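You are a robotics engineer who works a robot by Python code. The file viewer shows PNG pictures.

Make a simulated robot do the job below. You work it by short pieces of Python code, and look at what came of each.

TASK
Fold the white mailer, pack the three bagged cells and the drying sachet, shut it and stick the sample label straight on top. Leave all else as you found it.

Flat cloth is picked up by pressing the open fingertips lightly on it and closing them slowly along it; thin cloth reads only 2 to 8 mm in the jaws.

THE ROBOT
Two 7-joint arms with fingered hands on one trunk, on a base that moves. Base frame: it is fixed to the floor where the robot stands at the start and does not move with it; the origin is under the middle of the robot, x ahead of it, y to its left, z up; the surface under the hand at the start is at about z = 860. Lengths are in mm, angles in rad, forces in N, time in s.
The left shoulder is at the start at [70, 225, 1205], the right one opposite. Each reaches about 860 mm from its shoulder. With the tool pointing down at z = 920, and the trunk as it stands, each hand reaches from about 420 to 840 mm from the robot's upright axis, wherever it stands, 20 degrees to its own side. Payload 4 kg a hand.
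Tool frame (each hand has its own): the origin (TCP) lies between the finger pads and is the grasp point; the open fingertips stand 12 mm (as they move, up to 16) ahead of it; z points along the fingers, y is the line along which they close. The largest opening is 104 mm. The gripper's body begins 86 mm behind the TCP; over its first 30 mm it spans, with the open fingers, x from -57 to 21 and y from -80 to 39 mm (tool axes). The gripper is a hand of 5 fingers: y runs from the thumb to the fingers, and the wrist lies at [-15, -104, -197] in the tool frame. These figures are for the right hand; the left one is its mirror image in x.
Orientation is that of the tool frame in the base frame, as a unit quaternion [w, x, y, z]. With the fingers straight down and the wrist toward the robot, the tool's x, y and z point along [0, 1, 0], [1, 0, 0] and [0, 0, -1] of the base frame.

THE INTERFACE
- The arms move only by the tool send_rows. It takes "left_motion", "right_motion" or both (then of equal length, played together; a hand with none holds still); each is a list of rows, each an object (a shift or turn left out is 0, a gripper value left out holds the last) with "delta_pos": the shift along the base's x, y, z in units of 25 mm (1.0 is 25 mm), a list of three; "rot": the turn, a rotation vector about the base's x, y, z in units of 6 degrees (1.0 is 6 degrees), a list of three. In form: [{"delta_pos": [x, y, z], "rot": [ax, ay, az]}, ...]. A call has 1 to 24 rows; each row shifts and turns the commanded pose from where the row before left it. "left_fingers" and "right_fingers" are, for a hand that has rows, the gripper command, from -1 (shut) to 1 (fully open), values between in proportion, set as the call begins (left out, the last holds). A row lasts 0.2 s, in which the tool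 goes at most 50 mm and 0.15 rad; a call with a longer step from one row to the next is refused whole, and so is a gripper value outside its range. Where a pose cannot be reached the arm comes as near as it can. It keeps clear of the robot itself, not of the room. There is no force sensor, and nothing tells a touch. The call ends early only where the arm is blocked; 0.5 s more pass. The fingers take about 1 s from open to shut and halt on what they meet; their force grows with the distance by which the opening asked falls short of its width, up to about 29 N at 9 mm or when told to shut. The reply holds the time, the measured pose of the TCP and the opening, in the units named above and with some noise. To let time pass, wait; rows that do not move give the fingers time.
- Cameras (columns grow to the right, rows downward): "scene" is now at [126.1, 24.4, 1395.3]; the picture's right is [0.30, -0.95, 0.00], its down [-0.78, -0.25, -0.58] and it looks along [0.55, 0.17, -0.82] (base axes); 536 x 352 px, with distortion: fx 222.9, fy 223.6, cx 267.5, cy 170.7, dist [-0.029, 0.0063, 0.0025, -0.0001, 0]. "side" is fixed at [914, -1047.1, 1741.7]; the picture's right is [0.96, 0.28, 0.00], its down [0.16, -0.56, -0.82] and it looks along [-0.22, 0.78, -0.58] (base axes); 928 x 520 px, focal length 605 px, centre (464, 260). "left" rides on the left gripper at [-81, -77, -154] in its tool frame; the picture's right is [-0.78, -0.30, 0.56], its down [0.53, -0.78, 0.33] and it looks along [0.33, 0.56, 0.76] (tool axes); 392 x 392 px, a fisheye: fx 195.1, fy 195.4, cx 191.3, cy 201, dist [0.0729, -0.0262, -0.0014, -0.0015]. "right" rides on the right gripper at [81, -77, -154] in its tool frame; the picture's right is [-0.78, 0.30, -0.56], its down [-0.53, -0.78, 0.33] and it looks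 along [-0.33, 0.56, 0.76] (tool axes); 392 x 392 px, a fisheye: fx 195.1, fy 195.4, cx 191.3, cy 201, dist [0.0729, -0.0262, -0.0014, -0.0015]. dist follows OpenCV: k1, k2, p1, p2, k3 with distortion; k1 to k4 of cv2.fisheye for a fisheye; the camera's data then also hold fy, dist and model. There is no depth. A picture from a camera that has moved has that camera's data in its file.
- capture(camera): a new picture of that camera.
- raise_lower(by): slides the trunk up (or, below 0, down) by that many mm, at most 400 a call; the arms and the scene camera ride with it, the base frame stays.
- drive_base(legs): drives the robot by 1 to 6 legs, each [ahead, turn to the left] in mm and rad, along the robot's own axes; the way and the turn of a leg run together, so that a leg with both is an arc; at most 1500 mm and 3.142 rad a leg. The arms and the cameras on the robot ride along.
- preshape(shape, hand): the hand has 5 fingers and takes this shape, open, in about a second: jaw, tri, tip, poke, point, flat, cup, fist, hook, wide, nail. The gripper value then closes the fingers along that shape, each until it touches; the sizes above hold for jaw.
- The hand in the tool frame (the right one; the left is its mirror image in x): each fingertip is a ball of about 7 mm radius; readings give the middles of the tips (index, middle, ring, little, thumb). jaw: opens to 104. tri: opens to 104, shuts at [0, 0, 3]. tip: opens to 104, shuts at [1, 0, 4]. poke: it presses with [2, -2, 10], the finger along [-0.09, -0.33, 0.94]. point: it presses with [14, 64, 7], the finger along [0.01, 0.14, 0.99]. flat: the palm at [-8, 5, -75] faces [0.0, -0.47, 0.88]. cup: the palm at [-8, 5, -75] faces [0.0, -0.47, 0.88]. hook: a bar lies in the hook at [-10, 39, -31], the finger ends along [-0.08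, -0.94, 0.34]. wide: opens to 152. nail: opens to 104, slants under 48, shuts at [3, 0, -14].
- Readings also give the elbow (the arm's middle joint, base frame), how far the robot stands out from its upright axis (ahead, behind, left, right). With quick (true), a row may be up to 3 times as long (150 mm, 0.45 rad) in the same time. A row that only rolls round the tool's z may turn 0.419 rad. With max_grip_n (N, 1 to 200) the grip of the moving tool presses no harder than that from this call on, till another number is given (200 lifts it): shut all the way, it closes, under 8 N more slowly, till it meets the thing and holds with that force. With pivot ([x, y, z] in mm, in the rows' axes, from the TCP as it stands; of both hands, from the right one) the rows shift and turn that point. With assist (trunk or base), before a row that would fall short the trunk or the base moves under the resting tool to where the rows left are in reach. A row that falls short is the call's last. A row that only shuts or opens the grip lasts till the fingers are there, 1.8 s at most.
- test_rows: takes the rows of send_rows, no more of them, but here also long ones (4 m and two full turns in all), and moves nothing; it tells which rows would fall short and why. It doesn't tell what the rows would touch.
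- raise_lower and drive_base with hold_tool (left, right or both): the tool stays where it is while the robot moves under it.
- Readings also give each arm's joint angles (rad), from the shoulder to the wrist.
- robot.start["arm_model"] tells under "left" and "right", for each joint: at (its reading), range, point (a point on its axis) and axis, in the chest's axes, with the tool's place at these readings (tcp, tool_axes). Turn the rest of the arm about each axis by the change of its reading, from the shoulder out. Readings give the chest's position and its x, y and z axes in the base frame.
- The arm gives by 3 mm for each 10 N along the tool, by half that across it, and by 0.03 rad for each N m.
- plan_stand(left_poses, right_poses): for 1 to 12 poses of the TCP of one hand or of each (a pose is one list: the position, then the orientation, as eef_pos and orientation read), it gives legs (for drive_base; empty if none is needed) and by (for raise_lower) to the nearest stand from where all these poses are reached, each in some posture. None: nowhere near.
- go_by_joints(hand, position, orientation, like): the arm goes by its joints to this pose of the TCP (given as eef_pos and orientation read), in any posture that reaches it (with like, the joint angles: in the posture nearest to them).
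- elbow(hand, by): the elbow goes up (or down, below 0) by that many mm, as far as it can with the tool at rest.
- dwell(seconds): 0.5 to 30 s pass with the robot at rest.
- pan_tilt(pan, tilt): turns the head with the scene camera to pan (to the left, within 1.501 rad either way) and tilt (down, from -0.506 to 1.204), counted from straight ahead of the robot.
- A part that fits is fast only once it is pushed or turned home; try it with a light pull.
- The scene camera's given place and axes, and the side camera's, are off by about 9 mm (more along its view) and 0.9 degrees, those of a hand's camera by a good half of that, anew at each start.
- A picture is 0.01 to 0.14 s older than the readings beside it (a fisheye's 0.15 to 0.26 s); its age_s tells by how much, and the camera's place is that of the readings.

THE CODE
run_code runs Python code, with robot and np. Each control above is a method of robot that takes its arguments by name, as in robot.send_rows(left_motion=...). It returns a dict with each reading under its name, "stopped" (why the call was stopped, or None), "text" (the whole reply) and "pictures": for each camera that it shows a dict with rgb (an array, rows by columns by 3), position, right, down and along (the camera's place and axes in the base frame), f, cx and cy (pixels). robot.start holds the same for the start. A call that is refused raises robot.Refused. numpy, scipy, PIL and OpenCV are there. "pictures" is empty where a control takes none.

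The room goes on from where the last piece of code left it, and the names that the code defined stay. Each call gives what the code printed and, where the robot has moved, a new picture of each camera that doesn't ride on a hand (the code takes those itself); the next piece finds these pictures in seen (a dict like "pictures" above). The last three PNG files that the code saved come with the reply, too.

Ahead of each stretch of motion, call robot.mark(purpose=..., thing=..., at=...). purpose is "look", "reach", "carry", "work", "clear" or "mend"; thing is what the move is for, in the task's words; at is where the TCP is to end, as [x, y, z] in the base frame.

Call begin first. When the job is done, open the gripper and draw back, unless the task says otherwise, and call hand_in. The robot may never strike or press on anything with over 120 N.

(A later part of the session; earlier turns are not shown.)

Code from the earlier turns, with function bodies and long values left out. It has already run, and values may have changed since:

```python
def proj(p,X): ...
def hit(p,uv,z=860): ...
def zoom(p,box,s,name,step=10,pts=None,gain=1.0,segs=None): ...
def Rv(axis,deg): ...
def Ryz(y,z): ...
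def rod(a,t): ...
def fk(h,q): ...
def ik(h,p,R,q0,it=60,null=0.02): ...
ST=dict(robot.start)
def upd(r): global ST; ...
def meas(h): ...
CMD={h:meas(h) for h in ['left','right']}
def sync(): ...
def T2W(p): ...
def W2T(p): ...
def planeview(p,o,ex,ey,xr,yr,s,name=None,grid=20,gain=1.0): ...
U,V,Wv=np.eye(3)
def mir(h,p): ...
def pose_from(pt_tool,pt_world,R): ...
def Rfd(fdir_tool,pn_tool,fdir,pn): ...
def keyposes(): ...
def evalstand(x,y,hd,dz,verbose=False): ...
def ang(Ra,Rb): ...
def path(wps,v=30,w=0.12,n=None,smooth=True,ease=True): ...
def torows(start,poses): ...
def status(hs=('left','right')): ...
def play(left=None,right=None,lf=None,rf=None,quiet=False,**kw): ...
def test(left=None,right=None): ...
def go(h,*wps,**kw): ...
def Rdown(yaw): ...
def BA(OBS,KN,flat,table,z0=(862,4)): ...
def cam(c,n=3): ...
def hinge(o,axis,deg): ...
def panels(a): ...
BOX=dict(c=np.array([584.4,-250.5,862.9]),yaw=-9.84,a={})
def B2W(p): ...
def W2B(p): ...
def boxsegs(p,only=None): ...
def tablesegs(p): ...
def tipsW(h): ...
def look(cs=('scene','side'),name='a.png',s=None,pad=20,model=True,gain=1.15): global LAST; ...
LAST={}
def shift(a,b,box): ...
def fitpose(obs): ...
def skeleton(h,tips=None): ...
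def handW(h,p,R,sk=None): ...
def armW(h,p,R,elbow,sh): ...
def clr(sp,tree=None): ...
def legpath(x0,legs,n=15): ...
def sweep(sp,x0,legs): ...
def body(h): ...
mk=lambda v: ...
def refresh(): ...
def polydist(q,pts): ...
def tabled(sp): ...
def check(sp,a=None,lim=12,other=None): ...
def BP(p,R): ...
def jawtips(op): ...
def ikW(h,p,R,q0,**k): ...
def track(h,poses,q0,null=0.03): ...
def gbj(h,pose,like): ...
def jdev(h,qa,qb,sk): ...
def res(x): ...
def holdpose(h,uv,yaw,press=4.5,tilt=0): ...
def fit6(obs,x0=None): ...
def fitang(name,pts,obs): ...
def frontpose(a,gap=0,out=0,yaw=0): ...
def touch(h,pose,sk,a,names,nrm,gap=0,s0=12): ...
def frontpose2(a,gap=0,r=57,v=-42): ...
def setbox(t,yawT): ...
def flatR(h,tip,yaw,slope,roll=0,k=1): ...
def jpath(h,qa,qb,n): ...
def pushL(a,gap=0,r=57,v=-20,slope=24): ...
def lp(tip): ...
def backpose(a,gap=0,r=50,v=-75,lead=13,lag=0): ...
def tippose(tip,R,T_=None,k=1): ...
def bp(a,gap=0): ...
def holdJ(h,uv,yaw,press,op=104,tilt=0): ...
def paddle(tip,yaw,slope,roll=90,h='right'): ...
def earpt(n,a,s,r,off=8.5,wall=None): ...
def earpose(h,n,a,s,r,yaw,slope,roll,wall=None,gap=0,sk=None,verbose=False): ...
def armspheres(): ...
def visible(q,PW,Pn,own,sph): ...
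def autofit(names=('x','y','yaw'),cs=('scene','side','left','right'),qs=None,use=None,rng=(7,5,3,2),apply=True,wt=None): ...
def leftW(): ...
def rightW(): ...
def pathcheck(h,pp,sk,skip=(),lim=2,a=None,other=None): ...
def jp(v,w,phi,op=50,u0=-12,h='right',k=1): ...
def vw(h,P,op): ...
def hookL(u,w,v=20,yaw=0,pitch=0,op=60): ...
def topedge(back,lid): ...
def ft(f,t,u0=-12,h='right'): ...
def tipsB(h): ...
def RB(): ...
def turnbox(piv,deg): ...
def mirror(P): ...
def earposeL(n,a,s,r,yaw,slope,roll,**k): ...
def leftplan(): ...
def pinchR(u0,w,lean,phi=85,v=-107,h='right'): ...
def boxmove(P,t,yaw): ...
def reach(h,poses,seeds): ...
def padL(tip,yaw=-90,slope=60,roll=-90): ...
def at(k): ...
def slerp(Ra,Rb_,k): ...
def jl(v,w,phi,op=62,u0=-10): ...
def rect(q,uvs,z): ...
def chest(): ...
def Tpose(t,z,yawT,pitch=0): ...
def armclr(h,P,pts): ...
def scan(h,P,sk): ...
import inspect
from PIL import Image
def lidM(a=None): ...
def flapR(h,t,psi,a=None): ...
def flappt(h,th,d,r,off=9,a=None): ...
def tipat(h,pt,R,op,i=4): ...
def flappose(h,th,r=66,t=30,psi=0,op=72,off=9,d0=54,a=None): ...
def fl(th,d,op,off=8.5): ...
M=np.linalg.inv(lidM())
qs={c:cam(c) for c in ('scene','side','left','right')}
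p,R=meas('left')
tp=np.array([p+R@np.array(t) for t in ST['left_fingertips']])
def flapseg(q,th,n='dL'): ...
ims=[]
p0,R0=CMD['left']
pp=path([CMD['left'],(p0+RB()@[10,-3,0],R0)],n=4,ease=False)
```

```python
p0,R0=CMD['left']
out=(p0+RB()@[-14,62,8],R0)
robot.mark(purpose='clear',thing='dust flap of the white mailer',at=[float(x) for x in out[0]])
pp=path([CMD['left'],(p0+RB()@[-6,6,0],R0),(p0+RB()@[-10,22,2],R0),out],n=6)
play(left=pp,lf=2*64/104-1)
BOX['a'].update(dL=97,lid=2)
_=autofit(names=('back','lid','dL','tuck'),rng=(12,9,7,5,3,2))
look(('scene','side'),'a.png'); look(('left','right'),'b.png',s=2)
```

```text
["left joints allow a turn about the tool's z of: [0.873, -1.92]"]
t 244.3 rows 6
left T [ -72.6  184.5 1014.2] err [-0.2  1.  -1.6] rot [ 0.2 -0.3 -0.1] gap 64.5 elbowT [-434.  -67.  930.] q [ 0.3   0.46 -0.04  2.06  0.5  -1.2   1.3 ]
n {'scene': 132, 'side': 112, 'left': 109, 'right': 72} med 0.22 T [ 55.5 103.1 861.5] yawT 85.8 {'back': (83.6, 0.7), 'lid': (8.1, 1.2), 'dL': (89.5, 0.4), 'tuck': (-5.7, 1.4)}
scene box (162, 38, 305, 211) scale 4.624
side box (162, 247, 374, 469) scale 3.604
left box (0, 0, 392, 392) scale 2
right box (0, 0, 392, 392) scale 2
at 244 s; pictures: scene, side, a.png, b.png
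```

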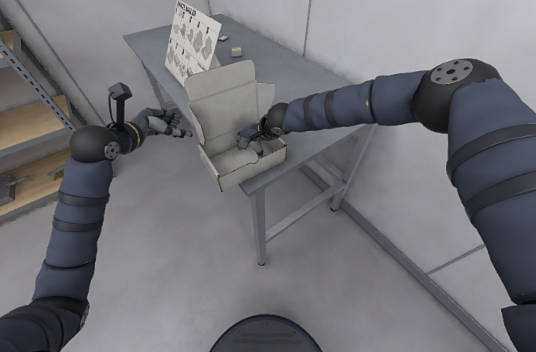

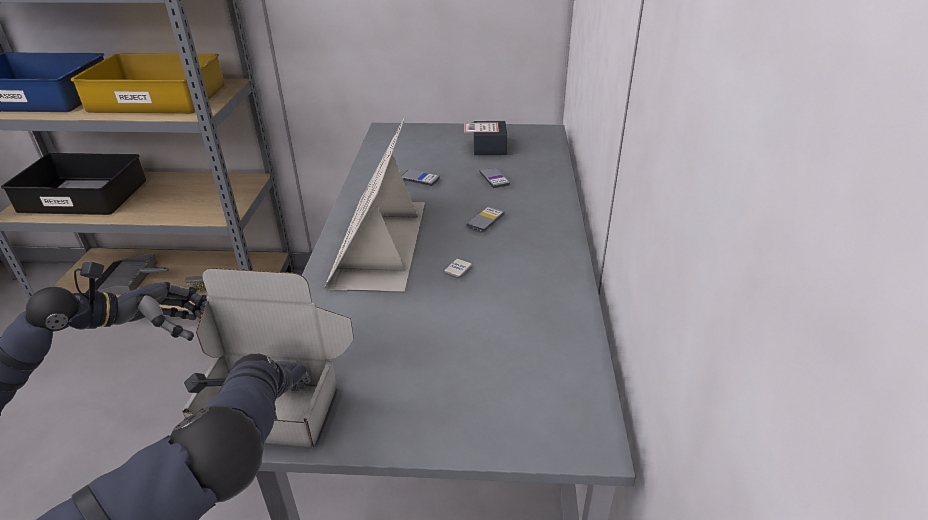

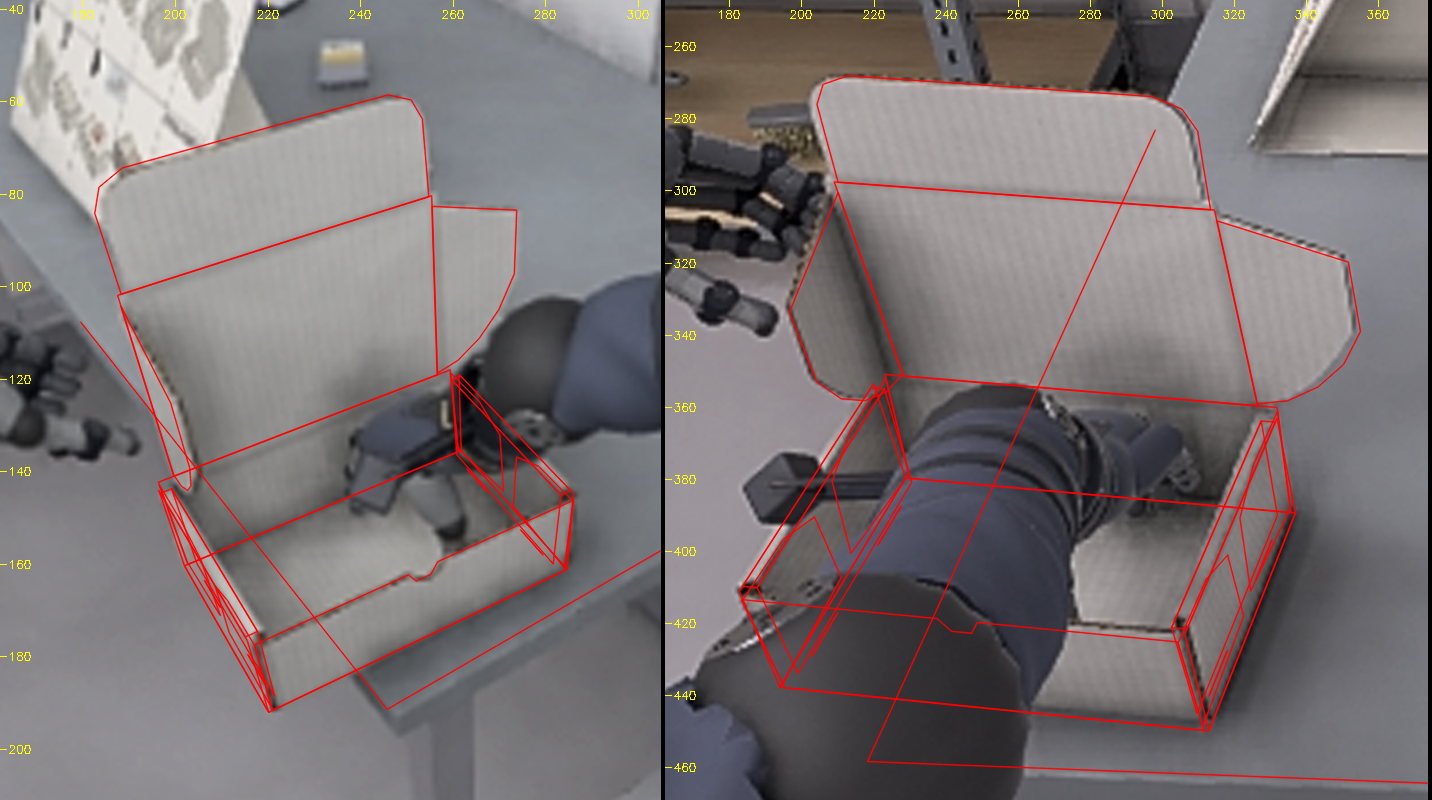

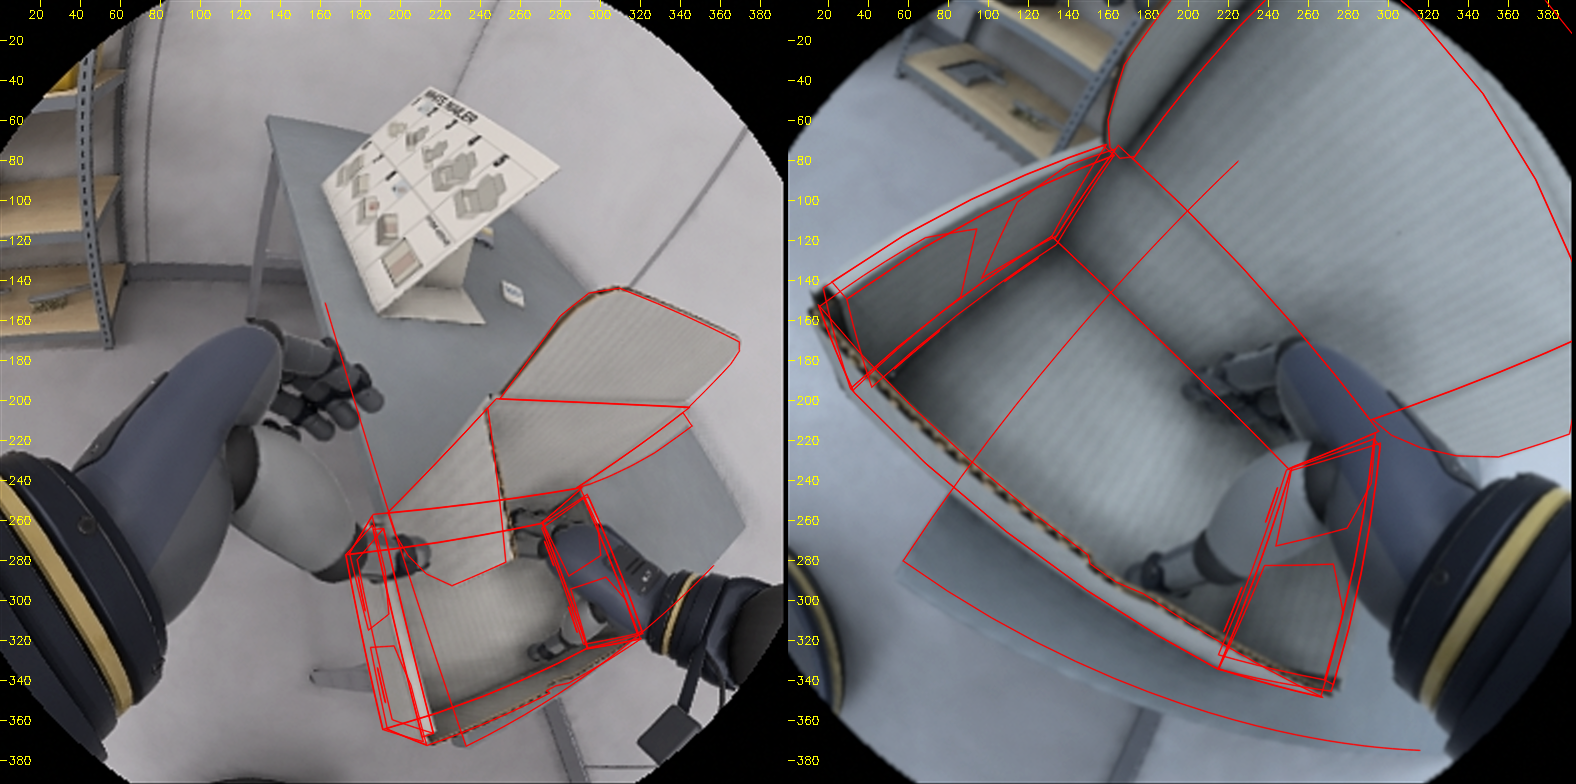

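```python
BOX['a'].update(back=86,lid=4.5,tuck=-2,dL=90,dR=0)
sk104L=skeleton('left',jawtips(104)); sk72R=skeleton('right',jawtips(72))
qL=np.array(ST['left_joint angles']); qR=np.array(ST['right_joint angles'])
print(W2B(CMD['right'][0]).round(1),(RB().T@CMD['right'][1]).round(2))
for uv,yw in (((0,10),0),((0,20),15),((0,-5),0)):
    H=holdJ('left',uv,yw,10,op=100); hs=handW('left',*H,sk104L)
    print(uv,yw,check(hs,lim=14))
    for th in (0,60,125):
        print('   R',th,check(handW('right',*flappose('right',th,t=35,psi=5),sk72R),{'dR':th},lim=6,other=hs))
    up_=(H[0]+[0,0,110],H[1]); tr=track('left',path([CMD['left'],up_,H],v=20,w=0.08),qL); qh=tr[-1][0]; print('  hold',round(tr[-1][1],1),qh.round(2))
    for t,y in (((140,135),-30),((150,150),-30),((130,130),-35)):
        wp=[H]+[boxmove(H,np.array([55.5,103])+(np.array(t)-[55.5,103])*k,85.8+(y-85.8)*k) for k in (0.33,0.66,1)]
        tr=track('left',path(wp,v=20,w=0.08),qh); print('     ',t,y,'err',round(max(x[1] for x in tr),1),round(max(x[2] for x in tr),3),'m',round(min(x[4] for x in tr),2),tr[-1][0].round(2),'elbow',W2T(tr[-1][3][3]).round())
for t in (20,35,50):
  for psi in (0,10,20):
    pp=[flappose('right',th,t=t,psi=psi) for th in (0,60,125)]
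    tr=track('right',path([CMD['right'],(CMD['right'][0]+[0,0,100],CMD['right'][1]),pp[0]],v=20,w=0.08)+pp,qR)[-3:]
    print(t,psi,[ (round(x[1]+300*x[2],1),round(x[4],2)) for x in tr], tr[0][0].round(2),tr[-1][0].round(2))
```

```text
[ -0.  -31.7   2.4] [[-0.19  0.98  0.02]
 [ 0.98  0.19  0.  ]
 [-0.    0.02 -1.  ]]
(0, 10) 0 ['base:idx -8.3', 'front:thumb 2.6', 'back:mid 3.5', 'TABLE:thumb -7.0']
   R 0 ['dR:thumb -0.0']
   R 60 ['dR:thumb 0.0']
   R 125 ['dR:thumb 0.0']
  hold 0.0 [ 0.81  0.21 -0.95  1.52  0.1  -1.75  1.36]
      (140, 135) -30 err 13.7 0.037 m 0.03 [ 1.33 -0.12 -0.89  0.06  1.54 -1.23 -1.5 ] elbow [-148.  -16. 1140.]
      (150, 150) -30 err 27.5 0.013 m 0.03 [ 1.23  0.01 -0.92  0.36  1.49 -1.23 -1.32] elbow [-184.    6. 1107.]
      (130, 130) -35 err 11.3 0.031 m 0.03 [ 1.33 -0.11 -0.92  0.06  1.56 -1.29 -1.57] elbow [-150.  -15. 1139.]
(0, 20) 15 ['base:idx -8.3', 'front:thumb 4.6', 'back:idx 4.4', 'TABLE:thumb -7.0']
   R 0 ['dR:thumb -0.0']
   R 60 ['dR:thumb 0.0']
   R 125 ['dR:thumb 0.0']
  hold 0.0 [ 1.05  0.26 -1.28  1.44  0.41 -1.83  1.82]
      (140, 135) -30 err 0.0 0.0 m 0.2 [ 1.24  0.09 -1.17  0.5   1.64 -1.03 -1.  ] elbow [-203.   19. 1106.]
      (150, 150) -30 err 17.4 0.041 m 0.03 [ 1.33 -0.12 -1.07  0.06  1.68 -1.07 -1.28] elbow [-146.  -19. 1138.]
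      (130, 130) -35 err 0.0 0.0 m 0.2 [ 1.24  0.1  -1.18  0.52  1.68 -1.08 -1.08] elbow [-207.   22. 1105.]
(0, -5) 0 ['base:idx -8.3', 'front:thumb 2.6', 'back:mid 3.5', 'TABLE:thumb -7.0']
   R 0 ['dR:thumb -0.0']
   R 60 ['dR:thumb 0.0']
   R 125 ['dR:thumb 0.0']
  hold 0.0 [ 0.82  0.16 -0.94  1.46  0.07 -1.74  1.35]
      (140, 135) -30 err 0.0 0.0 m 0.29 [ 1.21  0.04 -0.95  0.44  1.51 -1.23 -1.27] elbow [-192.    9. 1100.]
      (150, 150) -30 err 10.5 0.004 m 0.03 [ 1.32 -0.11 -0.89  0.06  1.52 -1.23 -1.48] elbow [-151.  -14. 1136.]
      (130, 130) -35 err 0.0 0.0 m 0.29 [ 1.21  0.05 -0.96  0.46  1.54 -1.28 -1.34] elbow [-197.   13. 1099.]
20 0 [(np.float64(124.5), np.float64(0.03)), (np.float64(78.1), np.float64(0.33)), (np.float64(50.6), np.float64(0.03))] [ 1.33 -0.03 -0.92  0.06  2.25 -1.31 -0.37] [ 1.31 -0.07 -0.9   0.06  2.22 -1.29 -0.37]
20 10 [(np.float64(95.0), np.float64(0.33)), (np.float64(39.0), np.float64(0.03)), (np.float64(19.5), np.float64(0.33))] [ 1.21  0.09 -0.86  0.36  2.21 -1.07 -0.28] [ 1.2   0.05 -0.8   0.36  2.13 -1.05 -0.27]
20 20 [(np.float64(62.2), np.float64(0.33)), (np.float64(3.0), np.float64(0.11)), (np.float64(0.0), np.float64(0.52))] [ 1.18  0.07 -0.71  0.36  2.12 -0.94 -0.31] [ 1.07  0.12 -0.7   0.62  2.   -0.85 -0.16]
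35 0 [(np.float64(106.8), np.float64(0.03)), (np.float64(58.3), np.float64(0.33)), (np.float64(31.8), np.float64(0.03))] [ 1.39 -0.05 -1.06  0.06  2.19 -1.23 -0.42] [ 1.39 -0.09 -1.04  0.06  2.14 -1.21 -0.39]
35 10 [(np.float64(77.3), np.float64(0.33)), (np.float64(20.0), np.float64(0.03)), (np.float64(1253.2), np.float64(0.03))] [ 1.28  0.08 -0.98  0.36  2.11 -1.   -0.32] [ 2.29 -0.37 -0.73  0.06  2.26 -1.98 -1.61]
35 20 [(np.float64(43.8), np.float64(0.34)), (np.float64(0.0), np.float64(0.53)), (np.float64(0.0), np.float64(0.62))] [ 1.25  0.08 -0.85  0.38  2.05 -0.86 -0.36] [ 1.14  0.22 -0.94  0.81  1.93 -0.71 -0.07]
50 0 [(np.float64(87.4), np.float64(0.05)), (np.float64(37.4), np.float64(0.35)), (np.float64(12.9), np.float64(0.03))] [ 1.44 -0.07 -1.19  0.08  2.09 -1.14 -0.43] [ 1.45 -0.13 -1.14  0.06  2.01 -1.13 -0.39]
50 10 [(np.float64(58.5), np.float64(0.33)), (np.float64(0.0), np.float64(0.31)), (np.float64(0.0), np.float64(0.56))] [ 1.36  0.06 -1.12  0.36  2.02 -0.93 -0.34] [ 1.33  0.15 -1.19  0.67  1.92 -0.83 -0.1 ]
50 20 [(np.float64(22.8), np.float64(0.03)), (np.float64(1793.5), np.float64(0.03)), (np.float64(1513.1), np.float64(0.03))] [ 1.4  -0.06 -0.93  0.06  2.03 -0.87 -0.59] [ 2.94 -0.37 -0.88  0.06  2.04 -1.98 -2.97]
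at 244 s; pictures: none, as the robot has not moved
```

```python
chz=chest()[0][2]; print(chz, ST['robot x, y, heading'])
x,y,hd=ST['robot x, y, heading']; t0=W2T([x,y,0])[:2]; hT=np.degrees(hd)-12.57; print(t0,hT)
keep=(BOX['c'].copy(),BOX['yaw'])
for adv in (0,80,120):
    STAND=(t0[0]+adv*np.cos(np.radians(hT)),t0[1]+adv*np.sin(np.radians(hT)),hT,chz)
    qL1=track('left',[CMD['left']]*4,qL)[-1][0]; qR1=track('right',[CMD['right']]*4,qR)[-1][0]
    for uv,yw in (((0,-5),0),((0,5),10)):
        H=holdJ('left',uv,yw,10,op=100); up_=(H[0]+[0,0,110],H[1]); tr=track('left',path([CMD['left'],up_,H],v=20,w=0.08),qL1); qh=tr[-1][0]; print(adv,uv,yw,'hold',round(tr[-1][1],1),round(min(x[4] for x in tr),2),qh.round(2))
        for t,y in (((155,175),-30),):
            wp=[H]+[boxmove(H,np.array([55.5,103])+(np.array(t)-[55.5,103])*k,85.8+(y-85.8)*k) for k in (0.33,0.66,1)]
            tr=track('left',path(wp,v=20,w=0.08),qh); print('     ',t,y,'err',round(max(x[1] for x in tr),1),round(max(x[2] for x in tr),3),'m',round(min(x[4] for x in tr),2),tr[-1][0].round(2),'elbow',W2T(tr[-1][3][3]).round())
    Rup=(CMD['right'][0]+[0,0,100],CMD['right'][1])
    setbox((155,175),-30)
    pp=[flappose('right',th,t=35,psi=5) for th in (0,60,125)]
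    tr=track('right',path([CMD['right'],Rup,pp[0]],v=20,w=0.08)+pp,qR1)
    print('   R',round(max(x[1] for x in tr),1),[ (round(x[1]+300*x[2],1),round(x[4],2)) for x in tr[-3:]], tr[-3][0].round(2),tr[-1][0].round(2),W2T(tr[-1][3][3]).round())
    BOX['c'],BOX['yaw']=keep[0].copy(),keep[1]
STAND=None
```

```text
1205.9 [170.9, -1015.3, 1.146]
[-243.748 -428.729] 53.09096332199234
0 (0, -5) 0 hold 0.0 0.04 [ 0.82  0.17 -0.94  1.47  0.08 -1.74  1.35]
      (155, 175) -30 err 29.1 0.012 m 0.03 [ 1.32 -0.09 -0.89  0.06  1.53 -1.24 -1.5 ] elbow [-153.  -10. 1136.]
0 (0, 5) 10 hold 0.0 0.03 [ 0.93  0.21 -1.11  1.43  0.23 -1.82  1.62]
      (155, 175) -30 err 24.9 0.007 m 0.03 [ 1.24  0.03 -1.01  0.36  1.56 -1.12 -1.18] elbow [-187.   11. 1109.]
   R 8.5 [(np.float64(0.0), np.float64(0.06)), (np.float64(0.0), np.float64(0.09)), (np.float64(0.0), np.float64(0.19))] [ 0.57  0.03 -0.81  1.85 -0.77 -1.95  2.18] [ 0.69 -0.15 -0.76  1.5  -0.79 -1.82  2.25] [  59. -297.  964.]
80 (0, -5) 0 hold 0.0 0.03 [ 1.17  0.39 -1.56  1.78  0.56 -1.77  1.93]
      (155, 175) -30 err 0.0 0.0 m 0.27 [ 1.24  0.31 -1.39  0.91  1.85 -1.04 -1.05] elbow [-217.  119. 1106.]
80 (0, 5) 10 hold 0.0 0.03 [ 1.31  0.35 -1.72  1.75  0.75 -1.78  2.18]
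      (155, 175) -30 err 0.0 0.0 m 0.26 [ 1.28  0.35 -1.49  0.98  1.84 -0.9  -0.85] elbow [-226.  125. 1116.]
   R 22.5 [(np.float64(0.0), np.float64(0.1)), (np.float64(0.0), np.float64(0.12)), (np.float64(0.0), np.float64(0.16))] [ 0.29 -0.08 -0.78  2.09 -1.09 -1.91  1.98] [ 0.41 -0.24 -0.72  1.78 -1.08 -1.81  2.06] [  36. -276.  921.]
120 (0, -5) 0 hold 0.0 0.03 [ 1.28  0.4  -1.73  1.91  0.66 -1.77  2.12]
      (155, 175) -30 err 0.0 0.0 m 0.26 [ 1.29  0.44 -1.56  1.18  1.9  -0.91 -0.92] elbow [-230.  168. 1122.]
120 (0, 5) 10 hold 0.0 0.03 [ 1.39  0.35 -1.84  1.89  0.82 -1.79  2.35]
      (155, 175) -30 err 0.0 0.0 m 0.24 [ 1.34  0.46 -1.66  1.23  1.86 -0.77 -0.7 ] elbow [-234.  172. 1136.]
   R 31.5 [(np.float64(0.0), np.float64(0.14)), (np.float64(0.0), np.float64(0.15)), (np.float64(0.0), np.float64(0.11))] [ 0.15 -0.13 -0.81  2.19 -1.23 -1.87  1.92] [ 0.28 -0.29 -0.74  1.9  -1.21 -1.79  2.  ] [  25. -269.  909.]
at 244 s; pictures: none, as the robot has not moved
```

```python
oldB=(BOX['c'].copy(),BOX['yaw'])
HR=(CMD['right'][0]+[0,0,2.5],CMD['right'][1])
tN,yN=np.array([112,112.]),36
wp=[CMD['right']]+[boxmove(HR,np.array([55.5,103])+(tN-[55.5,103])*k,85.8+(yN-85.8)*k) for k in (0.1,0.4,0.7,1)]
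ppR=path(wp,v=14,w=0.09); print(len(ppR))
setbox(tN,yN)
HL=holdJ('left',(0,18),20,10,op=100); print(check(handW('left',*HL,sk104L),lim=14))
Lwait=(HL[0]+RB()@[-70,125,125],Rv(RB()@V,-10)@HL[1])
BOX['c'],BOX['yaw']=oldB[0].copy(),oldB[1]
ppL=path([CMD['left'],(CMD['left'][0]+RB()@[-35,35,5],slerp(CMD['left'][1],Lwait[1],0.3)),Lwait],n=len(ppR)); print(len(ppL))
skRn=skeleton('right')
for i,(PL,PR) in enumerate(zip(ppL,ppR)):
    Rrel=PR[1]@HR[1].T; BOX['yaw']=oldB[1]+np.degrees(np.arctan2(Rrel[1,0],Rrel[0,0])); BOX['c'][:2]=(PR[0]+Rrel@(oldB[0]-HR[0]))[:2]
    print(i,round(BOX['yaw']-12.57),check(handW('left',*PL,sk104L),lim=20,other=handW('right',*PR,skRn)),end='; ')
BOX['c'],BOX['yaw']=oldB[0].copy(),oldB[1]
r=test(left=ppL,right=ppR)
setbox(tN,yN)
qRe=track('right',ppR,qR)[-1][0]; qLe=track('left',ppL,qL)[-1][0]
pp=[flappose('right',th,t=35,psi=5) for th in (0,60,125)]
tr=track('right',path([ppR[-1],(ppR[-1][0]+[0,0,100],ppR[-1][1]),pp[0]],v=20,w=0.08)+pp,qRe)
print('   R',round(max(x[1] for x in tr),1),[ (round(x[1]+300*x[2],1),round(x[4],2)) for x in tr[-3:]], tr[-3][0].round(2),tr[-1][0].round(2),W2T(tr[-1][3][3]).round())
hs=handW('left',*HL,sk104L)
for P,th in zip(pp,(0,60,125)): print(check(handW('right',*P,sk72R),{'dR':th},lim=6,other=hs))
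BOX['c'],BOX['yaw']=oldB[0].copy(),oldB[1]
```

```text
11
['base:idx -8.3', 'front:thumb 6.2', 'back:idx 5.4', 'TABLE:thumb -7.0']
11
0 83 []; 1 78 []; 2 73 []; 3 68 []; 4 63 []; 5 58 []; 6 53 []; 7 48 []; 8 43 []; 9 38 []; 10 36 []; every row is in reach
left fingertips at the last pose, as now bent (base frame): [[267.0, -333.0, 991.0], [251.0, -327.0, 990.0], [236.0, -321.0, 993.0], [220.0, -315.0, 1004.0], [233.0, -404.0, 978.0]]
right fingertips at the last pose, as now bent (base frame): [[446.0, -381.0, 863.0], [461.0, -389.0, 863.0], [476.0, -398.0, 866.0], [487.0, -407.0, 884.0], [396.0, -476.0, 862.0]]
   R 0.0 [(np.float64(0.0), np.float64(1.05)), (np.float64(0.0), np.float64(0.87)), (np.float64(0.0), np.float64(0.93))] [ 1.26  0.79 -1.42  1.47  0.8  -0.4   1.75] [ 1.15  0.67 -1.3   1.58  0.53 -0.61  1.94] [ 278. -423. 1101.]
['dR:thumb -0.0']
['dR:thumb 0.0']
['dR:thumb -0.0']
at 244 s; pictures: scene, side
```

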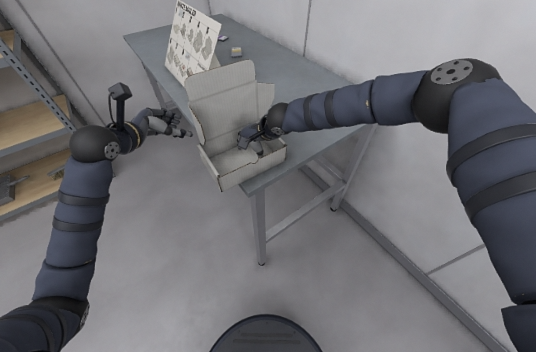

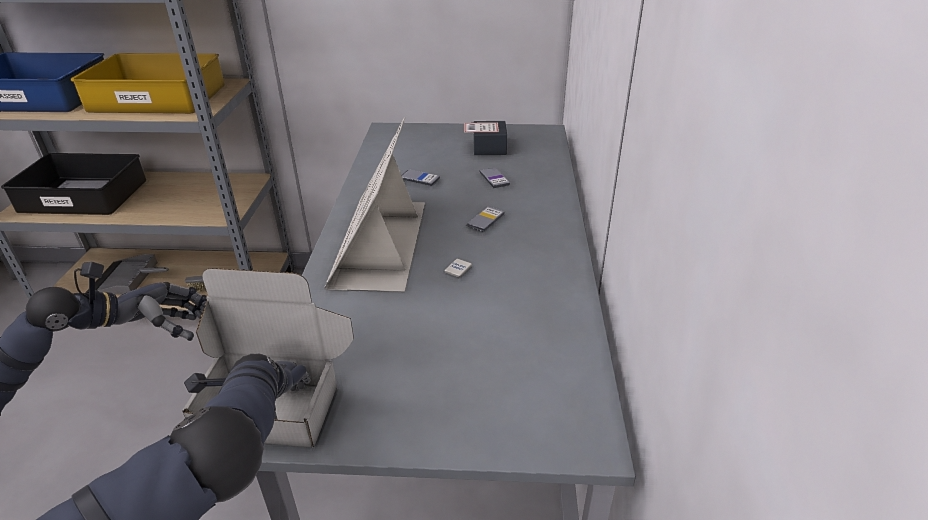

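```python
HR=(CMD['right'][0]+[0,0,3.5],CMD['right'][1])
wp=[CMD['right']]+[boxmove(HR,np.array([55.5,103])+(tN-[55.5,103])*k,85.8+(yN-85.8)*k) for k in (0.1,0.4,0.7,1)]
ppR=path(wp,v=14,w=0.09)
robot.mark(purpose='carry',thing='white mailer',at=[float(x) for x in ppR[-1][0]])
play(left=ppL,right=ppR,lf=2*100/104-1)
setbox(tN,yN)
_=autofit(names=('x','y','yaw'),rng=(14,10,7,5,3,2))
_=autofit(names=('x','y','yaw','back','lid','dL','dR','front'),rng=(5,3,2))
look(('scene','side'),'a.png'); look(('left','right'),'b.png',s=2)
```

```text
["left joints allow a turn about the tool's z of: [3.491, -1.396]", "right joints allow a turn about the tool's z of: [1.222, -0.873]"]
t 247.1 rows 11
left T [-26.5 188.1 986.5] err [ 2.2  1.5 -2.1] rot [-0.2 -0.1 -0.2] gap 95.1 elbowT [-390.   25. 1008.] q [ 0.76  0.55 -0.58  1.84  0.43 -1.46  0.7 ]
right T [130.3  87.5 873.6] err [-0.3  1.2  6.2] rot [-0.  -0.2  0.6] gap 88.8 elbowT [ 197. -257. 1186.] q [ 1.54  0.14 -1.96  1.31  0.91 -1.08  1.6 ]
n {'scene': 45, 'side': 46, 'left': 1, 'right': 23} med 0.31 T [119.   95.8 861.5] yawT 39.43 {}
n {'scene': 48, 'side': 47, 'left': 4, 'right': 20} med 0.37 T [117.3  97.3 861.5] yawT 39.79 {'back': (84.9, 1.4), 'lid': (6.2, 1.7), 'dL': (95.5, 1.5), 'dR': (-3.4, 17.8), 'front': (87.8, 0.8)}
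scene box (195, 34, 342, 196) scale 4.938
side box (211, 242, 393, 497) scale 3.137
left box (0, 0, 392, 392) scale 2
right box (0, 0, 392, 392) scale 2
at 247 s; pictures: scene, side, a.png, b.png
```

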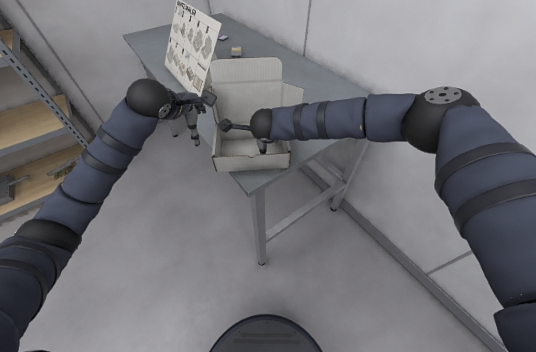

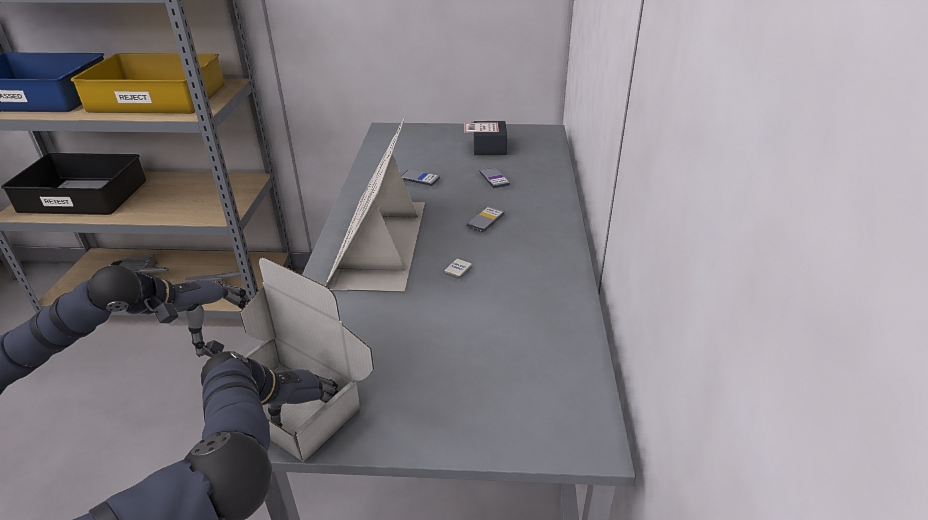

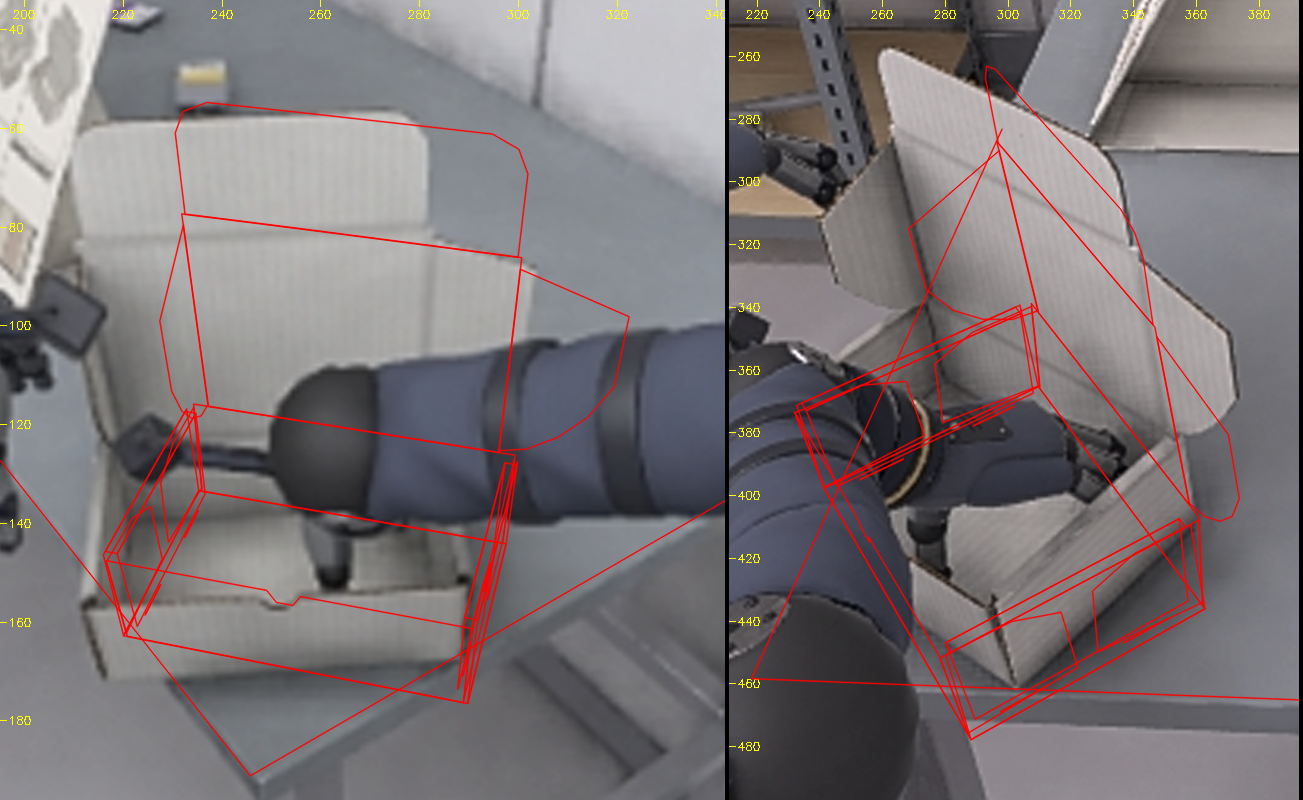

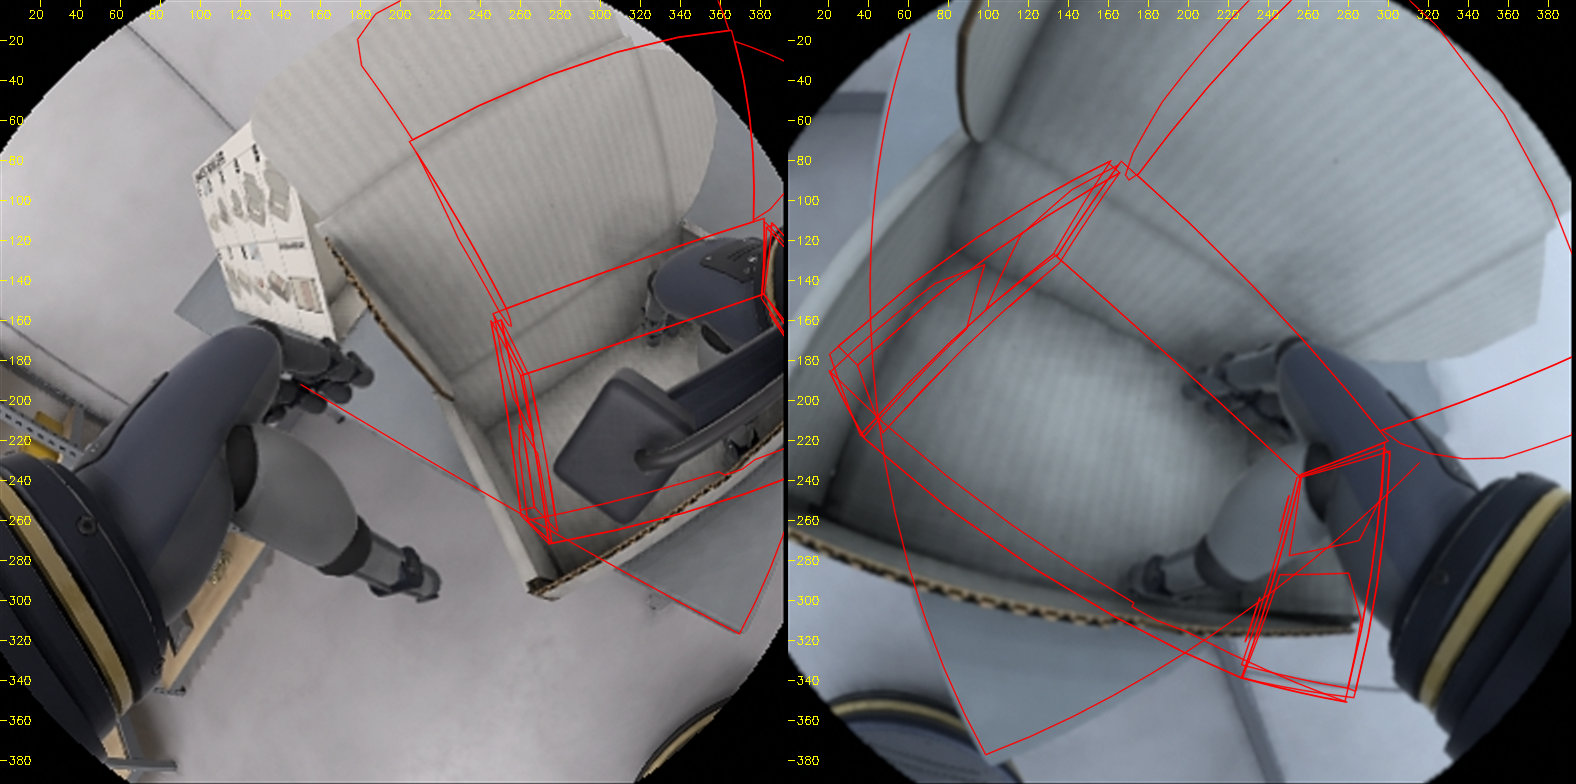

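```python
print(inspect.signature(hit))
a=hit(LAST['side'],(302,461),860); b=hit(LAST['side'],(359,409),860); c=hit(LAST['scene'],(216,171),860); d=hit(LAST['scene'],(289,167),860)
a,b,c,d=[W2T(np.ravel(k))[:2] for k in (a,b,c,d)]; print(a,b,c,d)
yw=np.degrees(np.arctan2(*(b-a)[::-1])); print(yw,np.degrees(np.arctan2(*(c-d)[::-1]))-90)
setbox((b+c)/2,yw); BOX['a'].update(back=86,lid=4.5,tuck=-2,dL=90,dR=0,front=87)
_=autofit(names=('x','y','yaw'),rng=(10,7,5,3,2))
_=autofit(names=('x','y','yaw','back','lid','dL','dR','front'),rng=(5,3,2))
look(('scene','side'),'a.png'); look(('left','right'),'b.png',s=2)
print(tipsB('right')); print(check(handW('left',*meas('left')),lim=40,other=body('right')))
```

```text
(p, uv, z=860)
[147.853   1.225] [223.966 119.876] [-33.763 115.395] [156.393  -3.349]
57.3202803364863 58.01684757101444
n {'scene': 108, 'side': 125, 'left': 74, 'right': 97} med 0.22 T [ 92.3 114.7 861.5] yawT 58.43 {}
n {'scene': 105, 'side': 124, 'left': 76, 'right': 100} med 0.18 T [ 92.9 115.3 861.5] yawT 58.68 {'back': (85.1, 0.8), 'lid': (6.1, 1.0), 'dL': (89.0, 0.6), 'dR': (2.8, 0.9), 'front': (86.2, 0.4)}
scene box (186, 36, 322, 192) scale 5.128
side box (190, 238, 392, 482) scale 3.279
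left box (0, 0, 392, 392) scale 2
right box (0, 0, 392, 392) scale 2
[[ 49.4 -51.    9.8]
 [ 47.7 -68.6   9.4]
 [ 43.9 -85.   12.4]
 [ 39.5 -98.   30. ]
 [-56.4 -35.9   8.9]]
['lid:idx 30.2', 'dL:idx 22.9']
at 247 s; pictures: a.png, b.png
```

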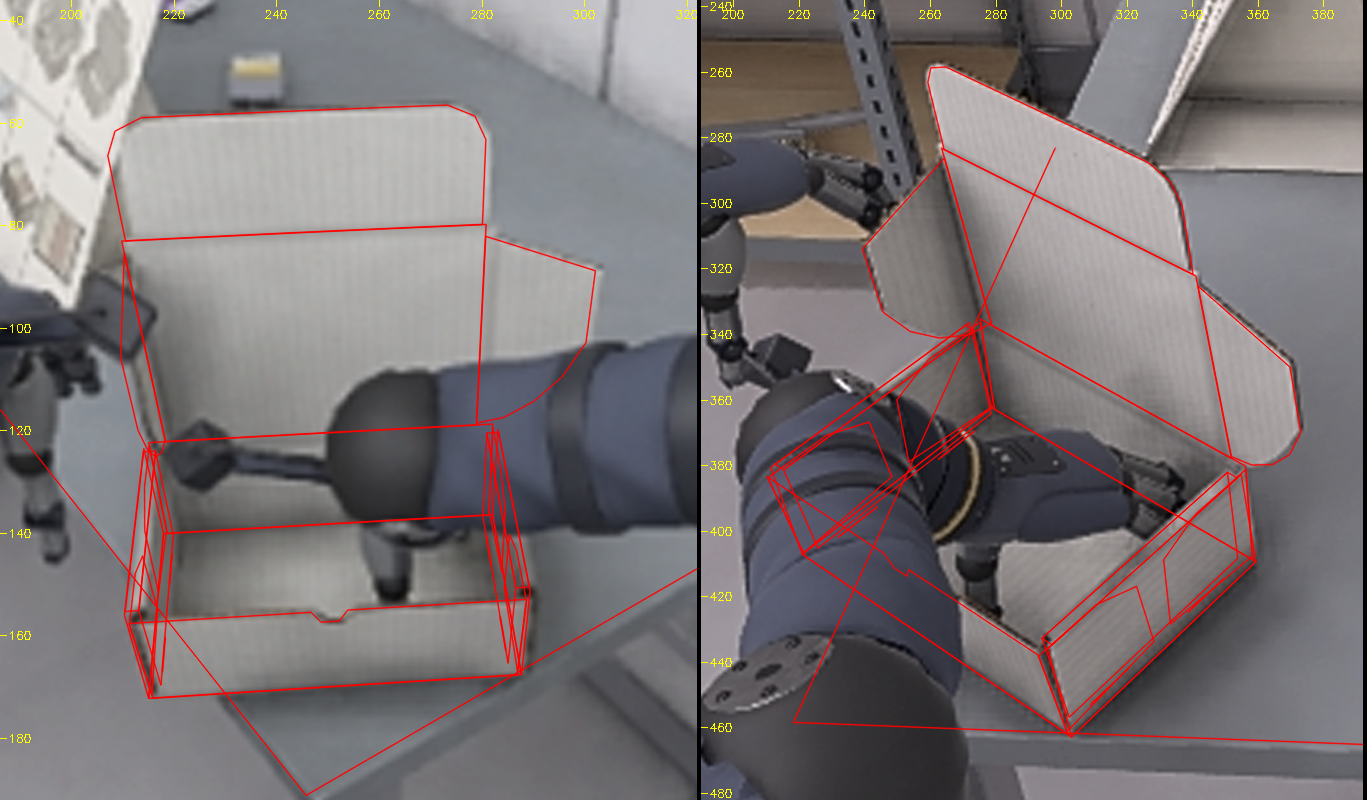

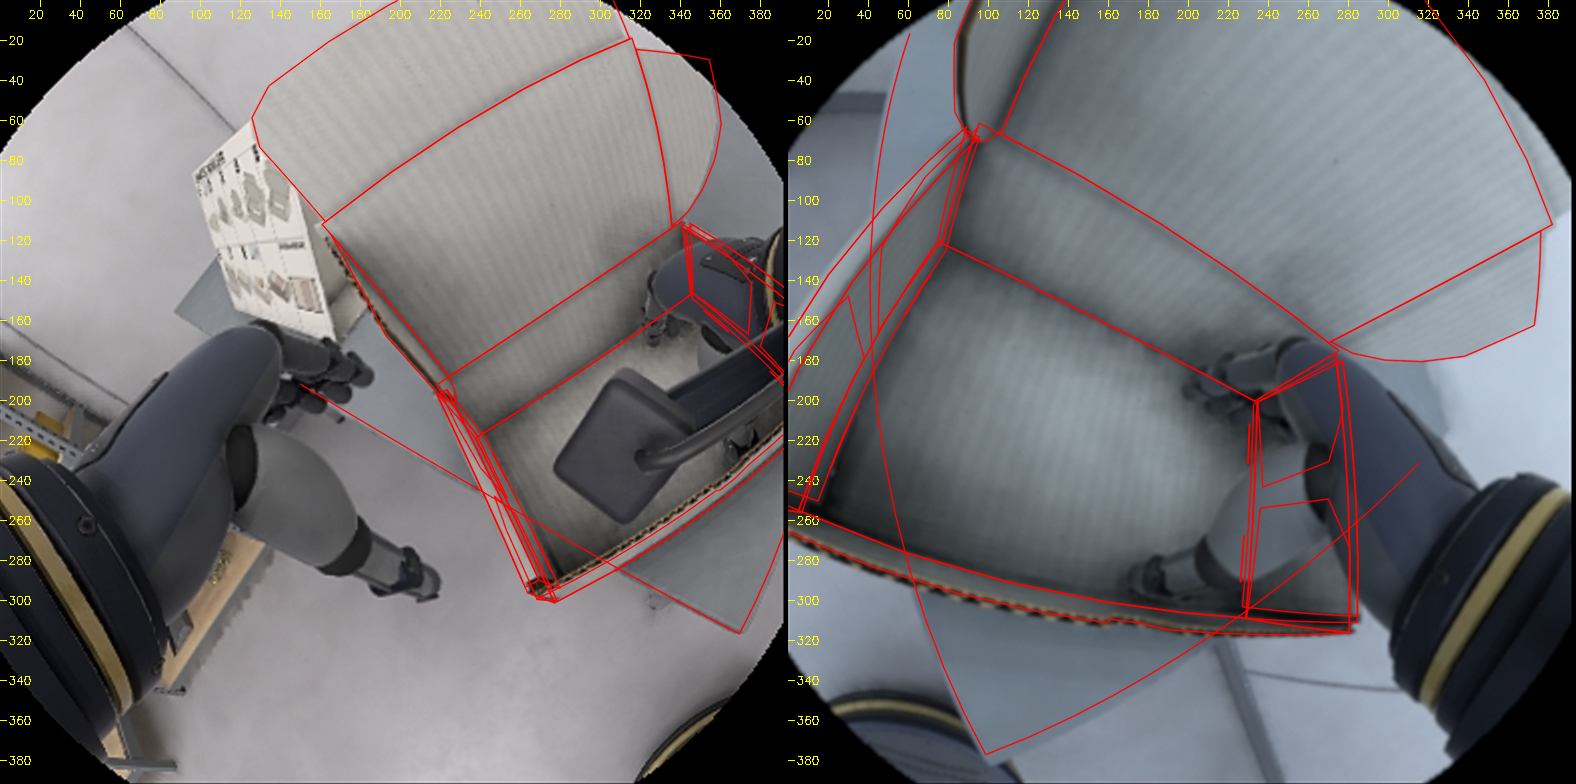

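```python
BOX['a'].update(back=85.5,lid=5.5,tuck=-2,dL=90,dR=1,front=86.5)
qL=np.array(ST['left_joint angles']); qR=np.array(ST['right_joint angles'])
tb=W2T(BOX['c'])[:2]; yb=BOX['yaw']-12.57
Rup=(CMD['right'][0]+[0,0,100],CMD['right'][1])
for t in (15,25,35):
  for psi in (5,12):
    pp=[flappose('right',th,t=t,psi=psi) for th in (0,60,125)]+[tipat('right',flappt('right',172,32,73,8.5),flapR('right',t,psi),4)]
    tr=track('right',path([CMD['right'],Rup,pp[0]],v=20,w=0.08)+pp,qR)
    print(t,psi,round(max(x[1] for x in tr),1),[(round(x[1]+300*x[2],1),round(x[4],2)) for x in tr[-4:]], tr[-4][0].round(2))
    for tt,y in (((155,175),-30),((175,185),-25)):
        H=pp[-1]; wp=[H]+[boxmove(H,tb+(np.array(tt)-tb)*k,yb+(y-yb)*k) for k in (0.33,0.66,1)]
        t2_=track('right',path(wp,v=20,w=0.08),tr[-1][0]); print('     ',tt,y,'err',round(max(x[1] for x in t2_),1),round(max(x[2] for x in t2_),3),'m',round(min(x[4] for x in t2_),2),t2_[-1][0].round(2),'elbow',W2T(t2_[-1][3][3]).round())
```

```text
15 5 0.0 [(np.float64(0.0), np.float64(0.38)), (np.float64(0.0), np.float64(0.78)), (np.float64(0.0), np.float64(0.77)), (np.float64(0.0), np.float64(0.79))] [ 1.15  0.23 -0.72  0.41  2.18 -0.86 -0.19]
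      (155, 175) -30 err 0.0 0.0 m 0.04 [ 0.45 -0.36 -0.5   1.41 -1.33 -1.32  2.48] elbow [ -35. -315.  937.]
      (175, 185) -25 err 0.1 0.0 m 0.08 [ 0.46 -0.33 -0.42  1.42 -1.25 -1.17  2.42] elbow [ -21. -316.  936.]
15 12 0.0 [(np.float64(0.0), np.float64(0.7)), (np.float64(0.0), np.float64(0.81)), (np.float64(0.0), np.float64(0.85)), (np.float64(0.0), np.float64(0.87))] [ 1.03  0.34 -0.77  0.74  2.14 -0.61 -0.04]
      (155, 175) -30 err 9.9 0.059 m 0.03 [ 0.82 -0.09 -1.06  1.28  2.35  1.84 -0.37] elbow [  86. -284.  989.]
      (175, 185) -25 err 10.1 0.062 m 0.03 [ 0.86 -0.   -1.09  1.3   2.45  1.74 -0.36] elbow [ 115. -293.  996.]
25 5 0.0 [(np.float64(0.0), np.float64(0.55)), (np.float64(0.0), np.float64(0.89)), (np.float64(0.0), np.float64(0.84)), (np.float64(0.0), np.float64(0.86))] [ 1.17  0.31 -0.9   0.59  2.08 -0.76 -0.04]
      (155, 175) -30 err 0.0 0.0 m 0.21 [ 0.65 -0.19 -0.73  1.42 -0.94 -1.65  2.39] elbow [  39. -299.  957.]
      (175, 185) -25 err 0.0 0.0 m 0.28 [ 0.67 -0.12 -0.71  1.43 -0.84 -1.54  2.36] elbow [  65. -305.  959.]
25 12 0.1 [(np.float64(0.0), np.float64(0.8)), (np.float64(0.0), np.float64(0.95)), (np.float64(0.0), np.float64(0.93)), (np.float64(0.2), np.float64(0.94))] [ 1.11  0.42 -0.98  0.83  2.05 -0.53  0.11]
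      (155, 175) -30 err 0.0 0.0 m 0.11 [ 0.65 -0.29 -0.67  1.29 -1.11 -1.67  2.42] elbow [  11. -284.  965.]
      (175, 185) -25 err 0.0 0.0 m 0.18 [ 0.67 -0.23 -0.65  1.31 -1.02 -1.56  2.38] elbow [  34. -289.  964.]
35 5 0.0 [(np.float64(0.0), np.float64(0.66)), (np.float64(0.0), np.float64(0.93)), (np.float64(0.0), np.float64(0.88)), (np.float64(0.0), np.float64(0.88))] [ 1.24  0.36 -1.07  0.7   1.96 -0.69  0.11]
      (155, 175) -30 err 0.0 0.0 m 0.1 [ 0.89 -0.06 -0.97  1.39 -0.51 -1.9   2.44] elbow [ 103. -277. 1006.]
      (175, 185) -25 err 0.0 0.0 m 0.22 [ 0.92  0.02 -0.98  1.39 -0.41 -1.78  2.42] elbow [ 130. -286. 1015.]
35 12 0.0 [(np.float64(0.0), np.float64(0.87)), (np.float64(0.0), np.float64(1.01)), (np.float64(0.0), np.float64(0.95)), (np.float64(0.0), np.float64(0.93))] [ 1.22  0.47 -1.19  0.91  1.91 -0.47  0.29]
      (155, 175) -30 err 0.0 0.0 m 0.1 [ 0.85 -0.18 -0.88  1.26 -0.72 -1.91  2.39] elbow [  67. -264. 1002.]
      (175, 185) -25 err 0.0 0.0 m 0.2 [ 0.88 -0.1  -0.89  1.28 -0.62 -1.8   2.37] elbow [  94. -272. 1006.]
at 247 s; pictures: none, as the robot has not moved
```

```python
sk92L=skeleton('left',jawtips(92)); sk90R=skeleton('right',jawtips(90))
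HL=holdJ('left',(-2,8),-5,9,op=92); print(check(handW('left',*HL,sk92L),lim=14))
pR,RR=CMD['right']
Pa=flappose('right',0,t=35,psi=6,off=19,d0=54+32); Pb=flappose('right',0,t=35,psi=6,off=14)
print(W2B(pR).round(),W2B(Pa[0]).round())
wR=[CMD['right'],(pR+RB()@[0,6,40],RR),(pR+RB()@[-14,-8,100],RR),(B2W([-10,-150,135]),slerp(RR,Pa[1],0.35)),(B2W([55,-215,140]),slerp(RR,Pa[1],0.7)),(Pa[0]+RB()@[-20,-18,0],slerp(RR,Pa[1],0.92)),Pa,Pb]
ppR=path(wR,v=32,w=0.135); n=len(ppR)
pL,RL=CMD['left']; print(W2B(pL).round())
over=(HL[0]+RB()@[-8,0,98],Rv(RB()@V,-4)@HL[1])
wL=[CMD['left'],(B2W([-62,110,128]),slerp(RL,over[1],0.4)),(B2W([-40,35,120]),slerp(RL,over[1],0.85)),over,(HL[0]+[0,0,45],HL[1]),(HL[0]+[0,0,12],HL[1])]
pl=path(wL,v=28,w=0.12)+path([wL[-1],HL],n=2)
ppL=[CMD['left']]*max(0,n-len(pl))+pl; print(n,len(pl))
for i,(PL,PR) in enumerate(zip(ppL,ppR)):
    hr=handW('right',*PR,sk90R if i<3 else sk72R)
    a=check(handW('left',*PL,sk92L),lim=6,other=hr); b=check(hr,lim=6)
    if a or b: print(i,a,b)
r=test(left=ppL,right=ppR)
hs=handW('left',*HL,sk92L)
for th in (0,60,125): print(check(handW('right',*flappose('right',th,t=35,psi=6),sk72R),{'dR':th},lim=6,other=hs))
```

```text
['base:thumb -8.5', 'front:thumb 6.7', 'back:mid 8.4', 'TABLE:thumb -6.5']
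[ -5. -47.   6.] [ 137. -192.  144.]
[ -2. 141. 127.]
15 13
0 [] ['eBR:lit 1.5', 'oR:lit 3.5', 'sR:lit -4.0', 'iR:lit -4.0']
1 [] ['sR:lit 1.0', 'iR:lit 1.0']
2 ['OTHER:cam-cam 19'] ['front:thumb 5.6']
5 ['dL:mid 5.5'] []
6 ['dL:lit -1.3'] []
12 ['base:thumb 2.5', 'TABLE:thumb 5.5'] []
13 ['base:thumb -3.5', 'TABLE:thumb -0.5'] []
14 ['base:thumb -8.5', 'TABLE:thumb -6.5'] ['dR:thumb 5.9']
every row is in reach
left fingertips at the last pose, as now bent (base frame): [[402.0, -360.0, 863.0], [386.0, -353.0, 862.0], [372.0, -345.0, 866.0], [356.0, -341.0, 884.0], [350.0, -462.0, 862.0]]
right fingertips at the last pose, as now bent (base frame): [[590.0, -285.0, 1012.0], [600.0, -287.0, 998.0], [611.0, -291.0, 986.0], [631.0, -302.0, 984.0], [552.0, -385.0, 1000.0]]
['dR:thumb 0.0']
['dR:thumb -0.0']
['dR:thumb -0.0']
at 247 s; pictures: scene, side
```

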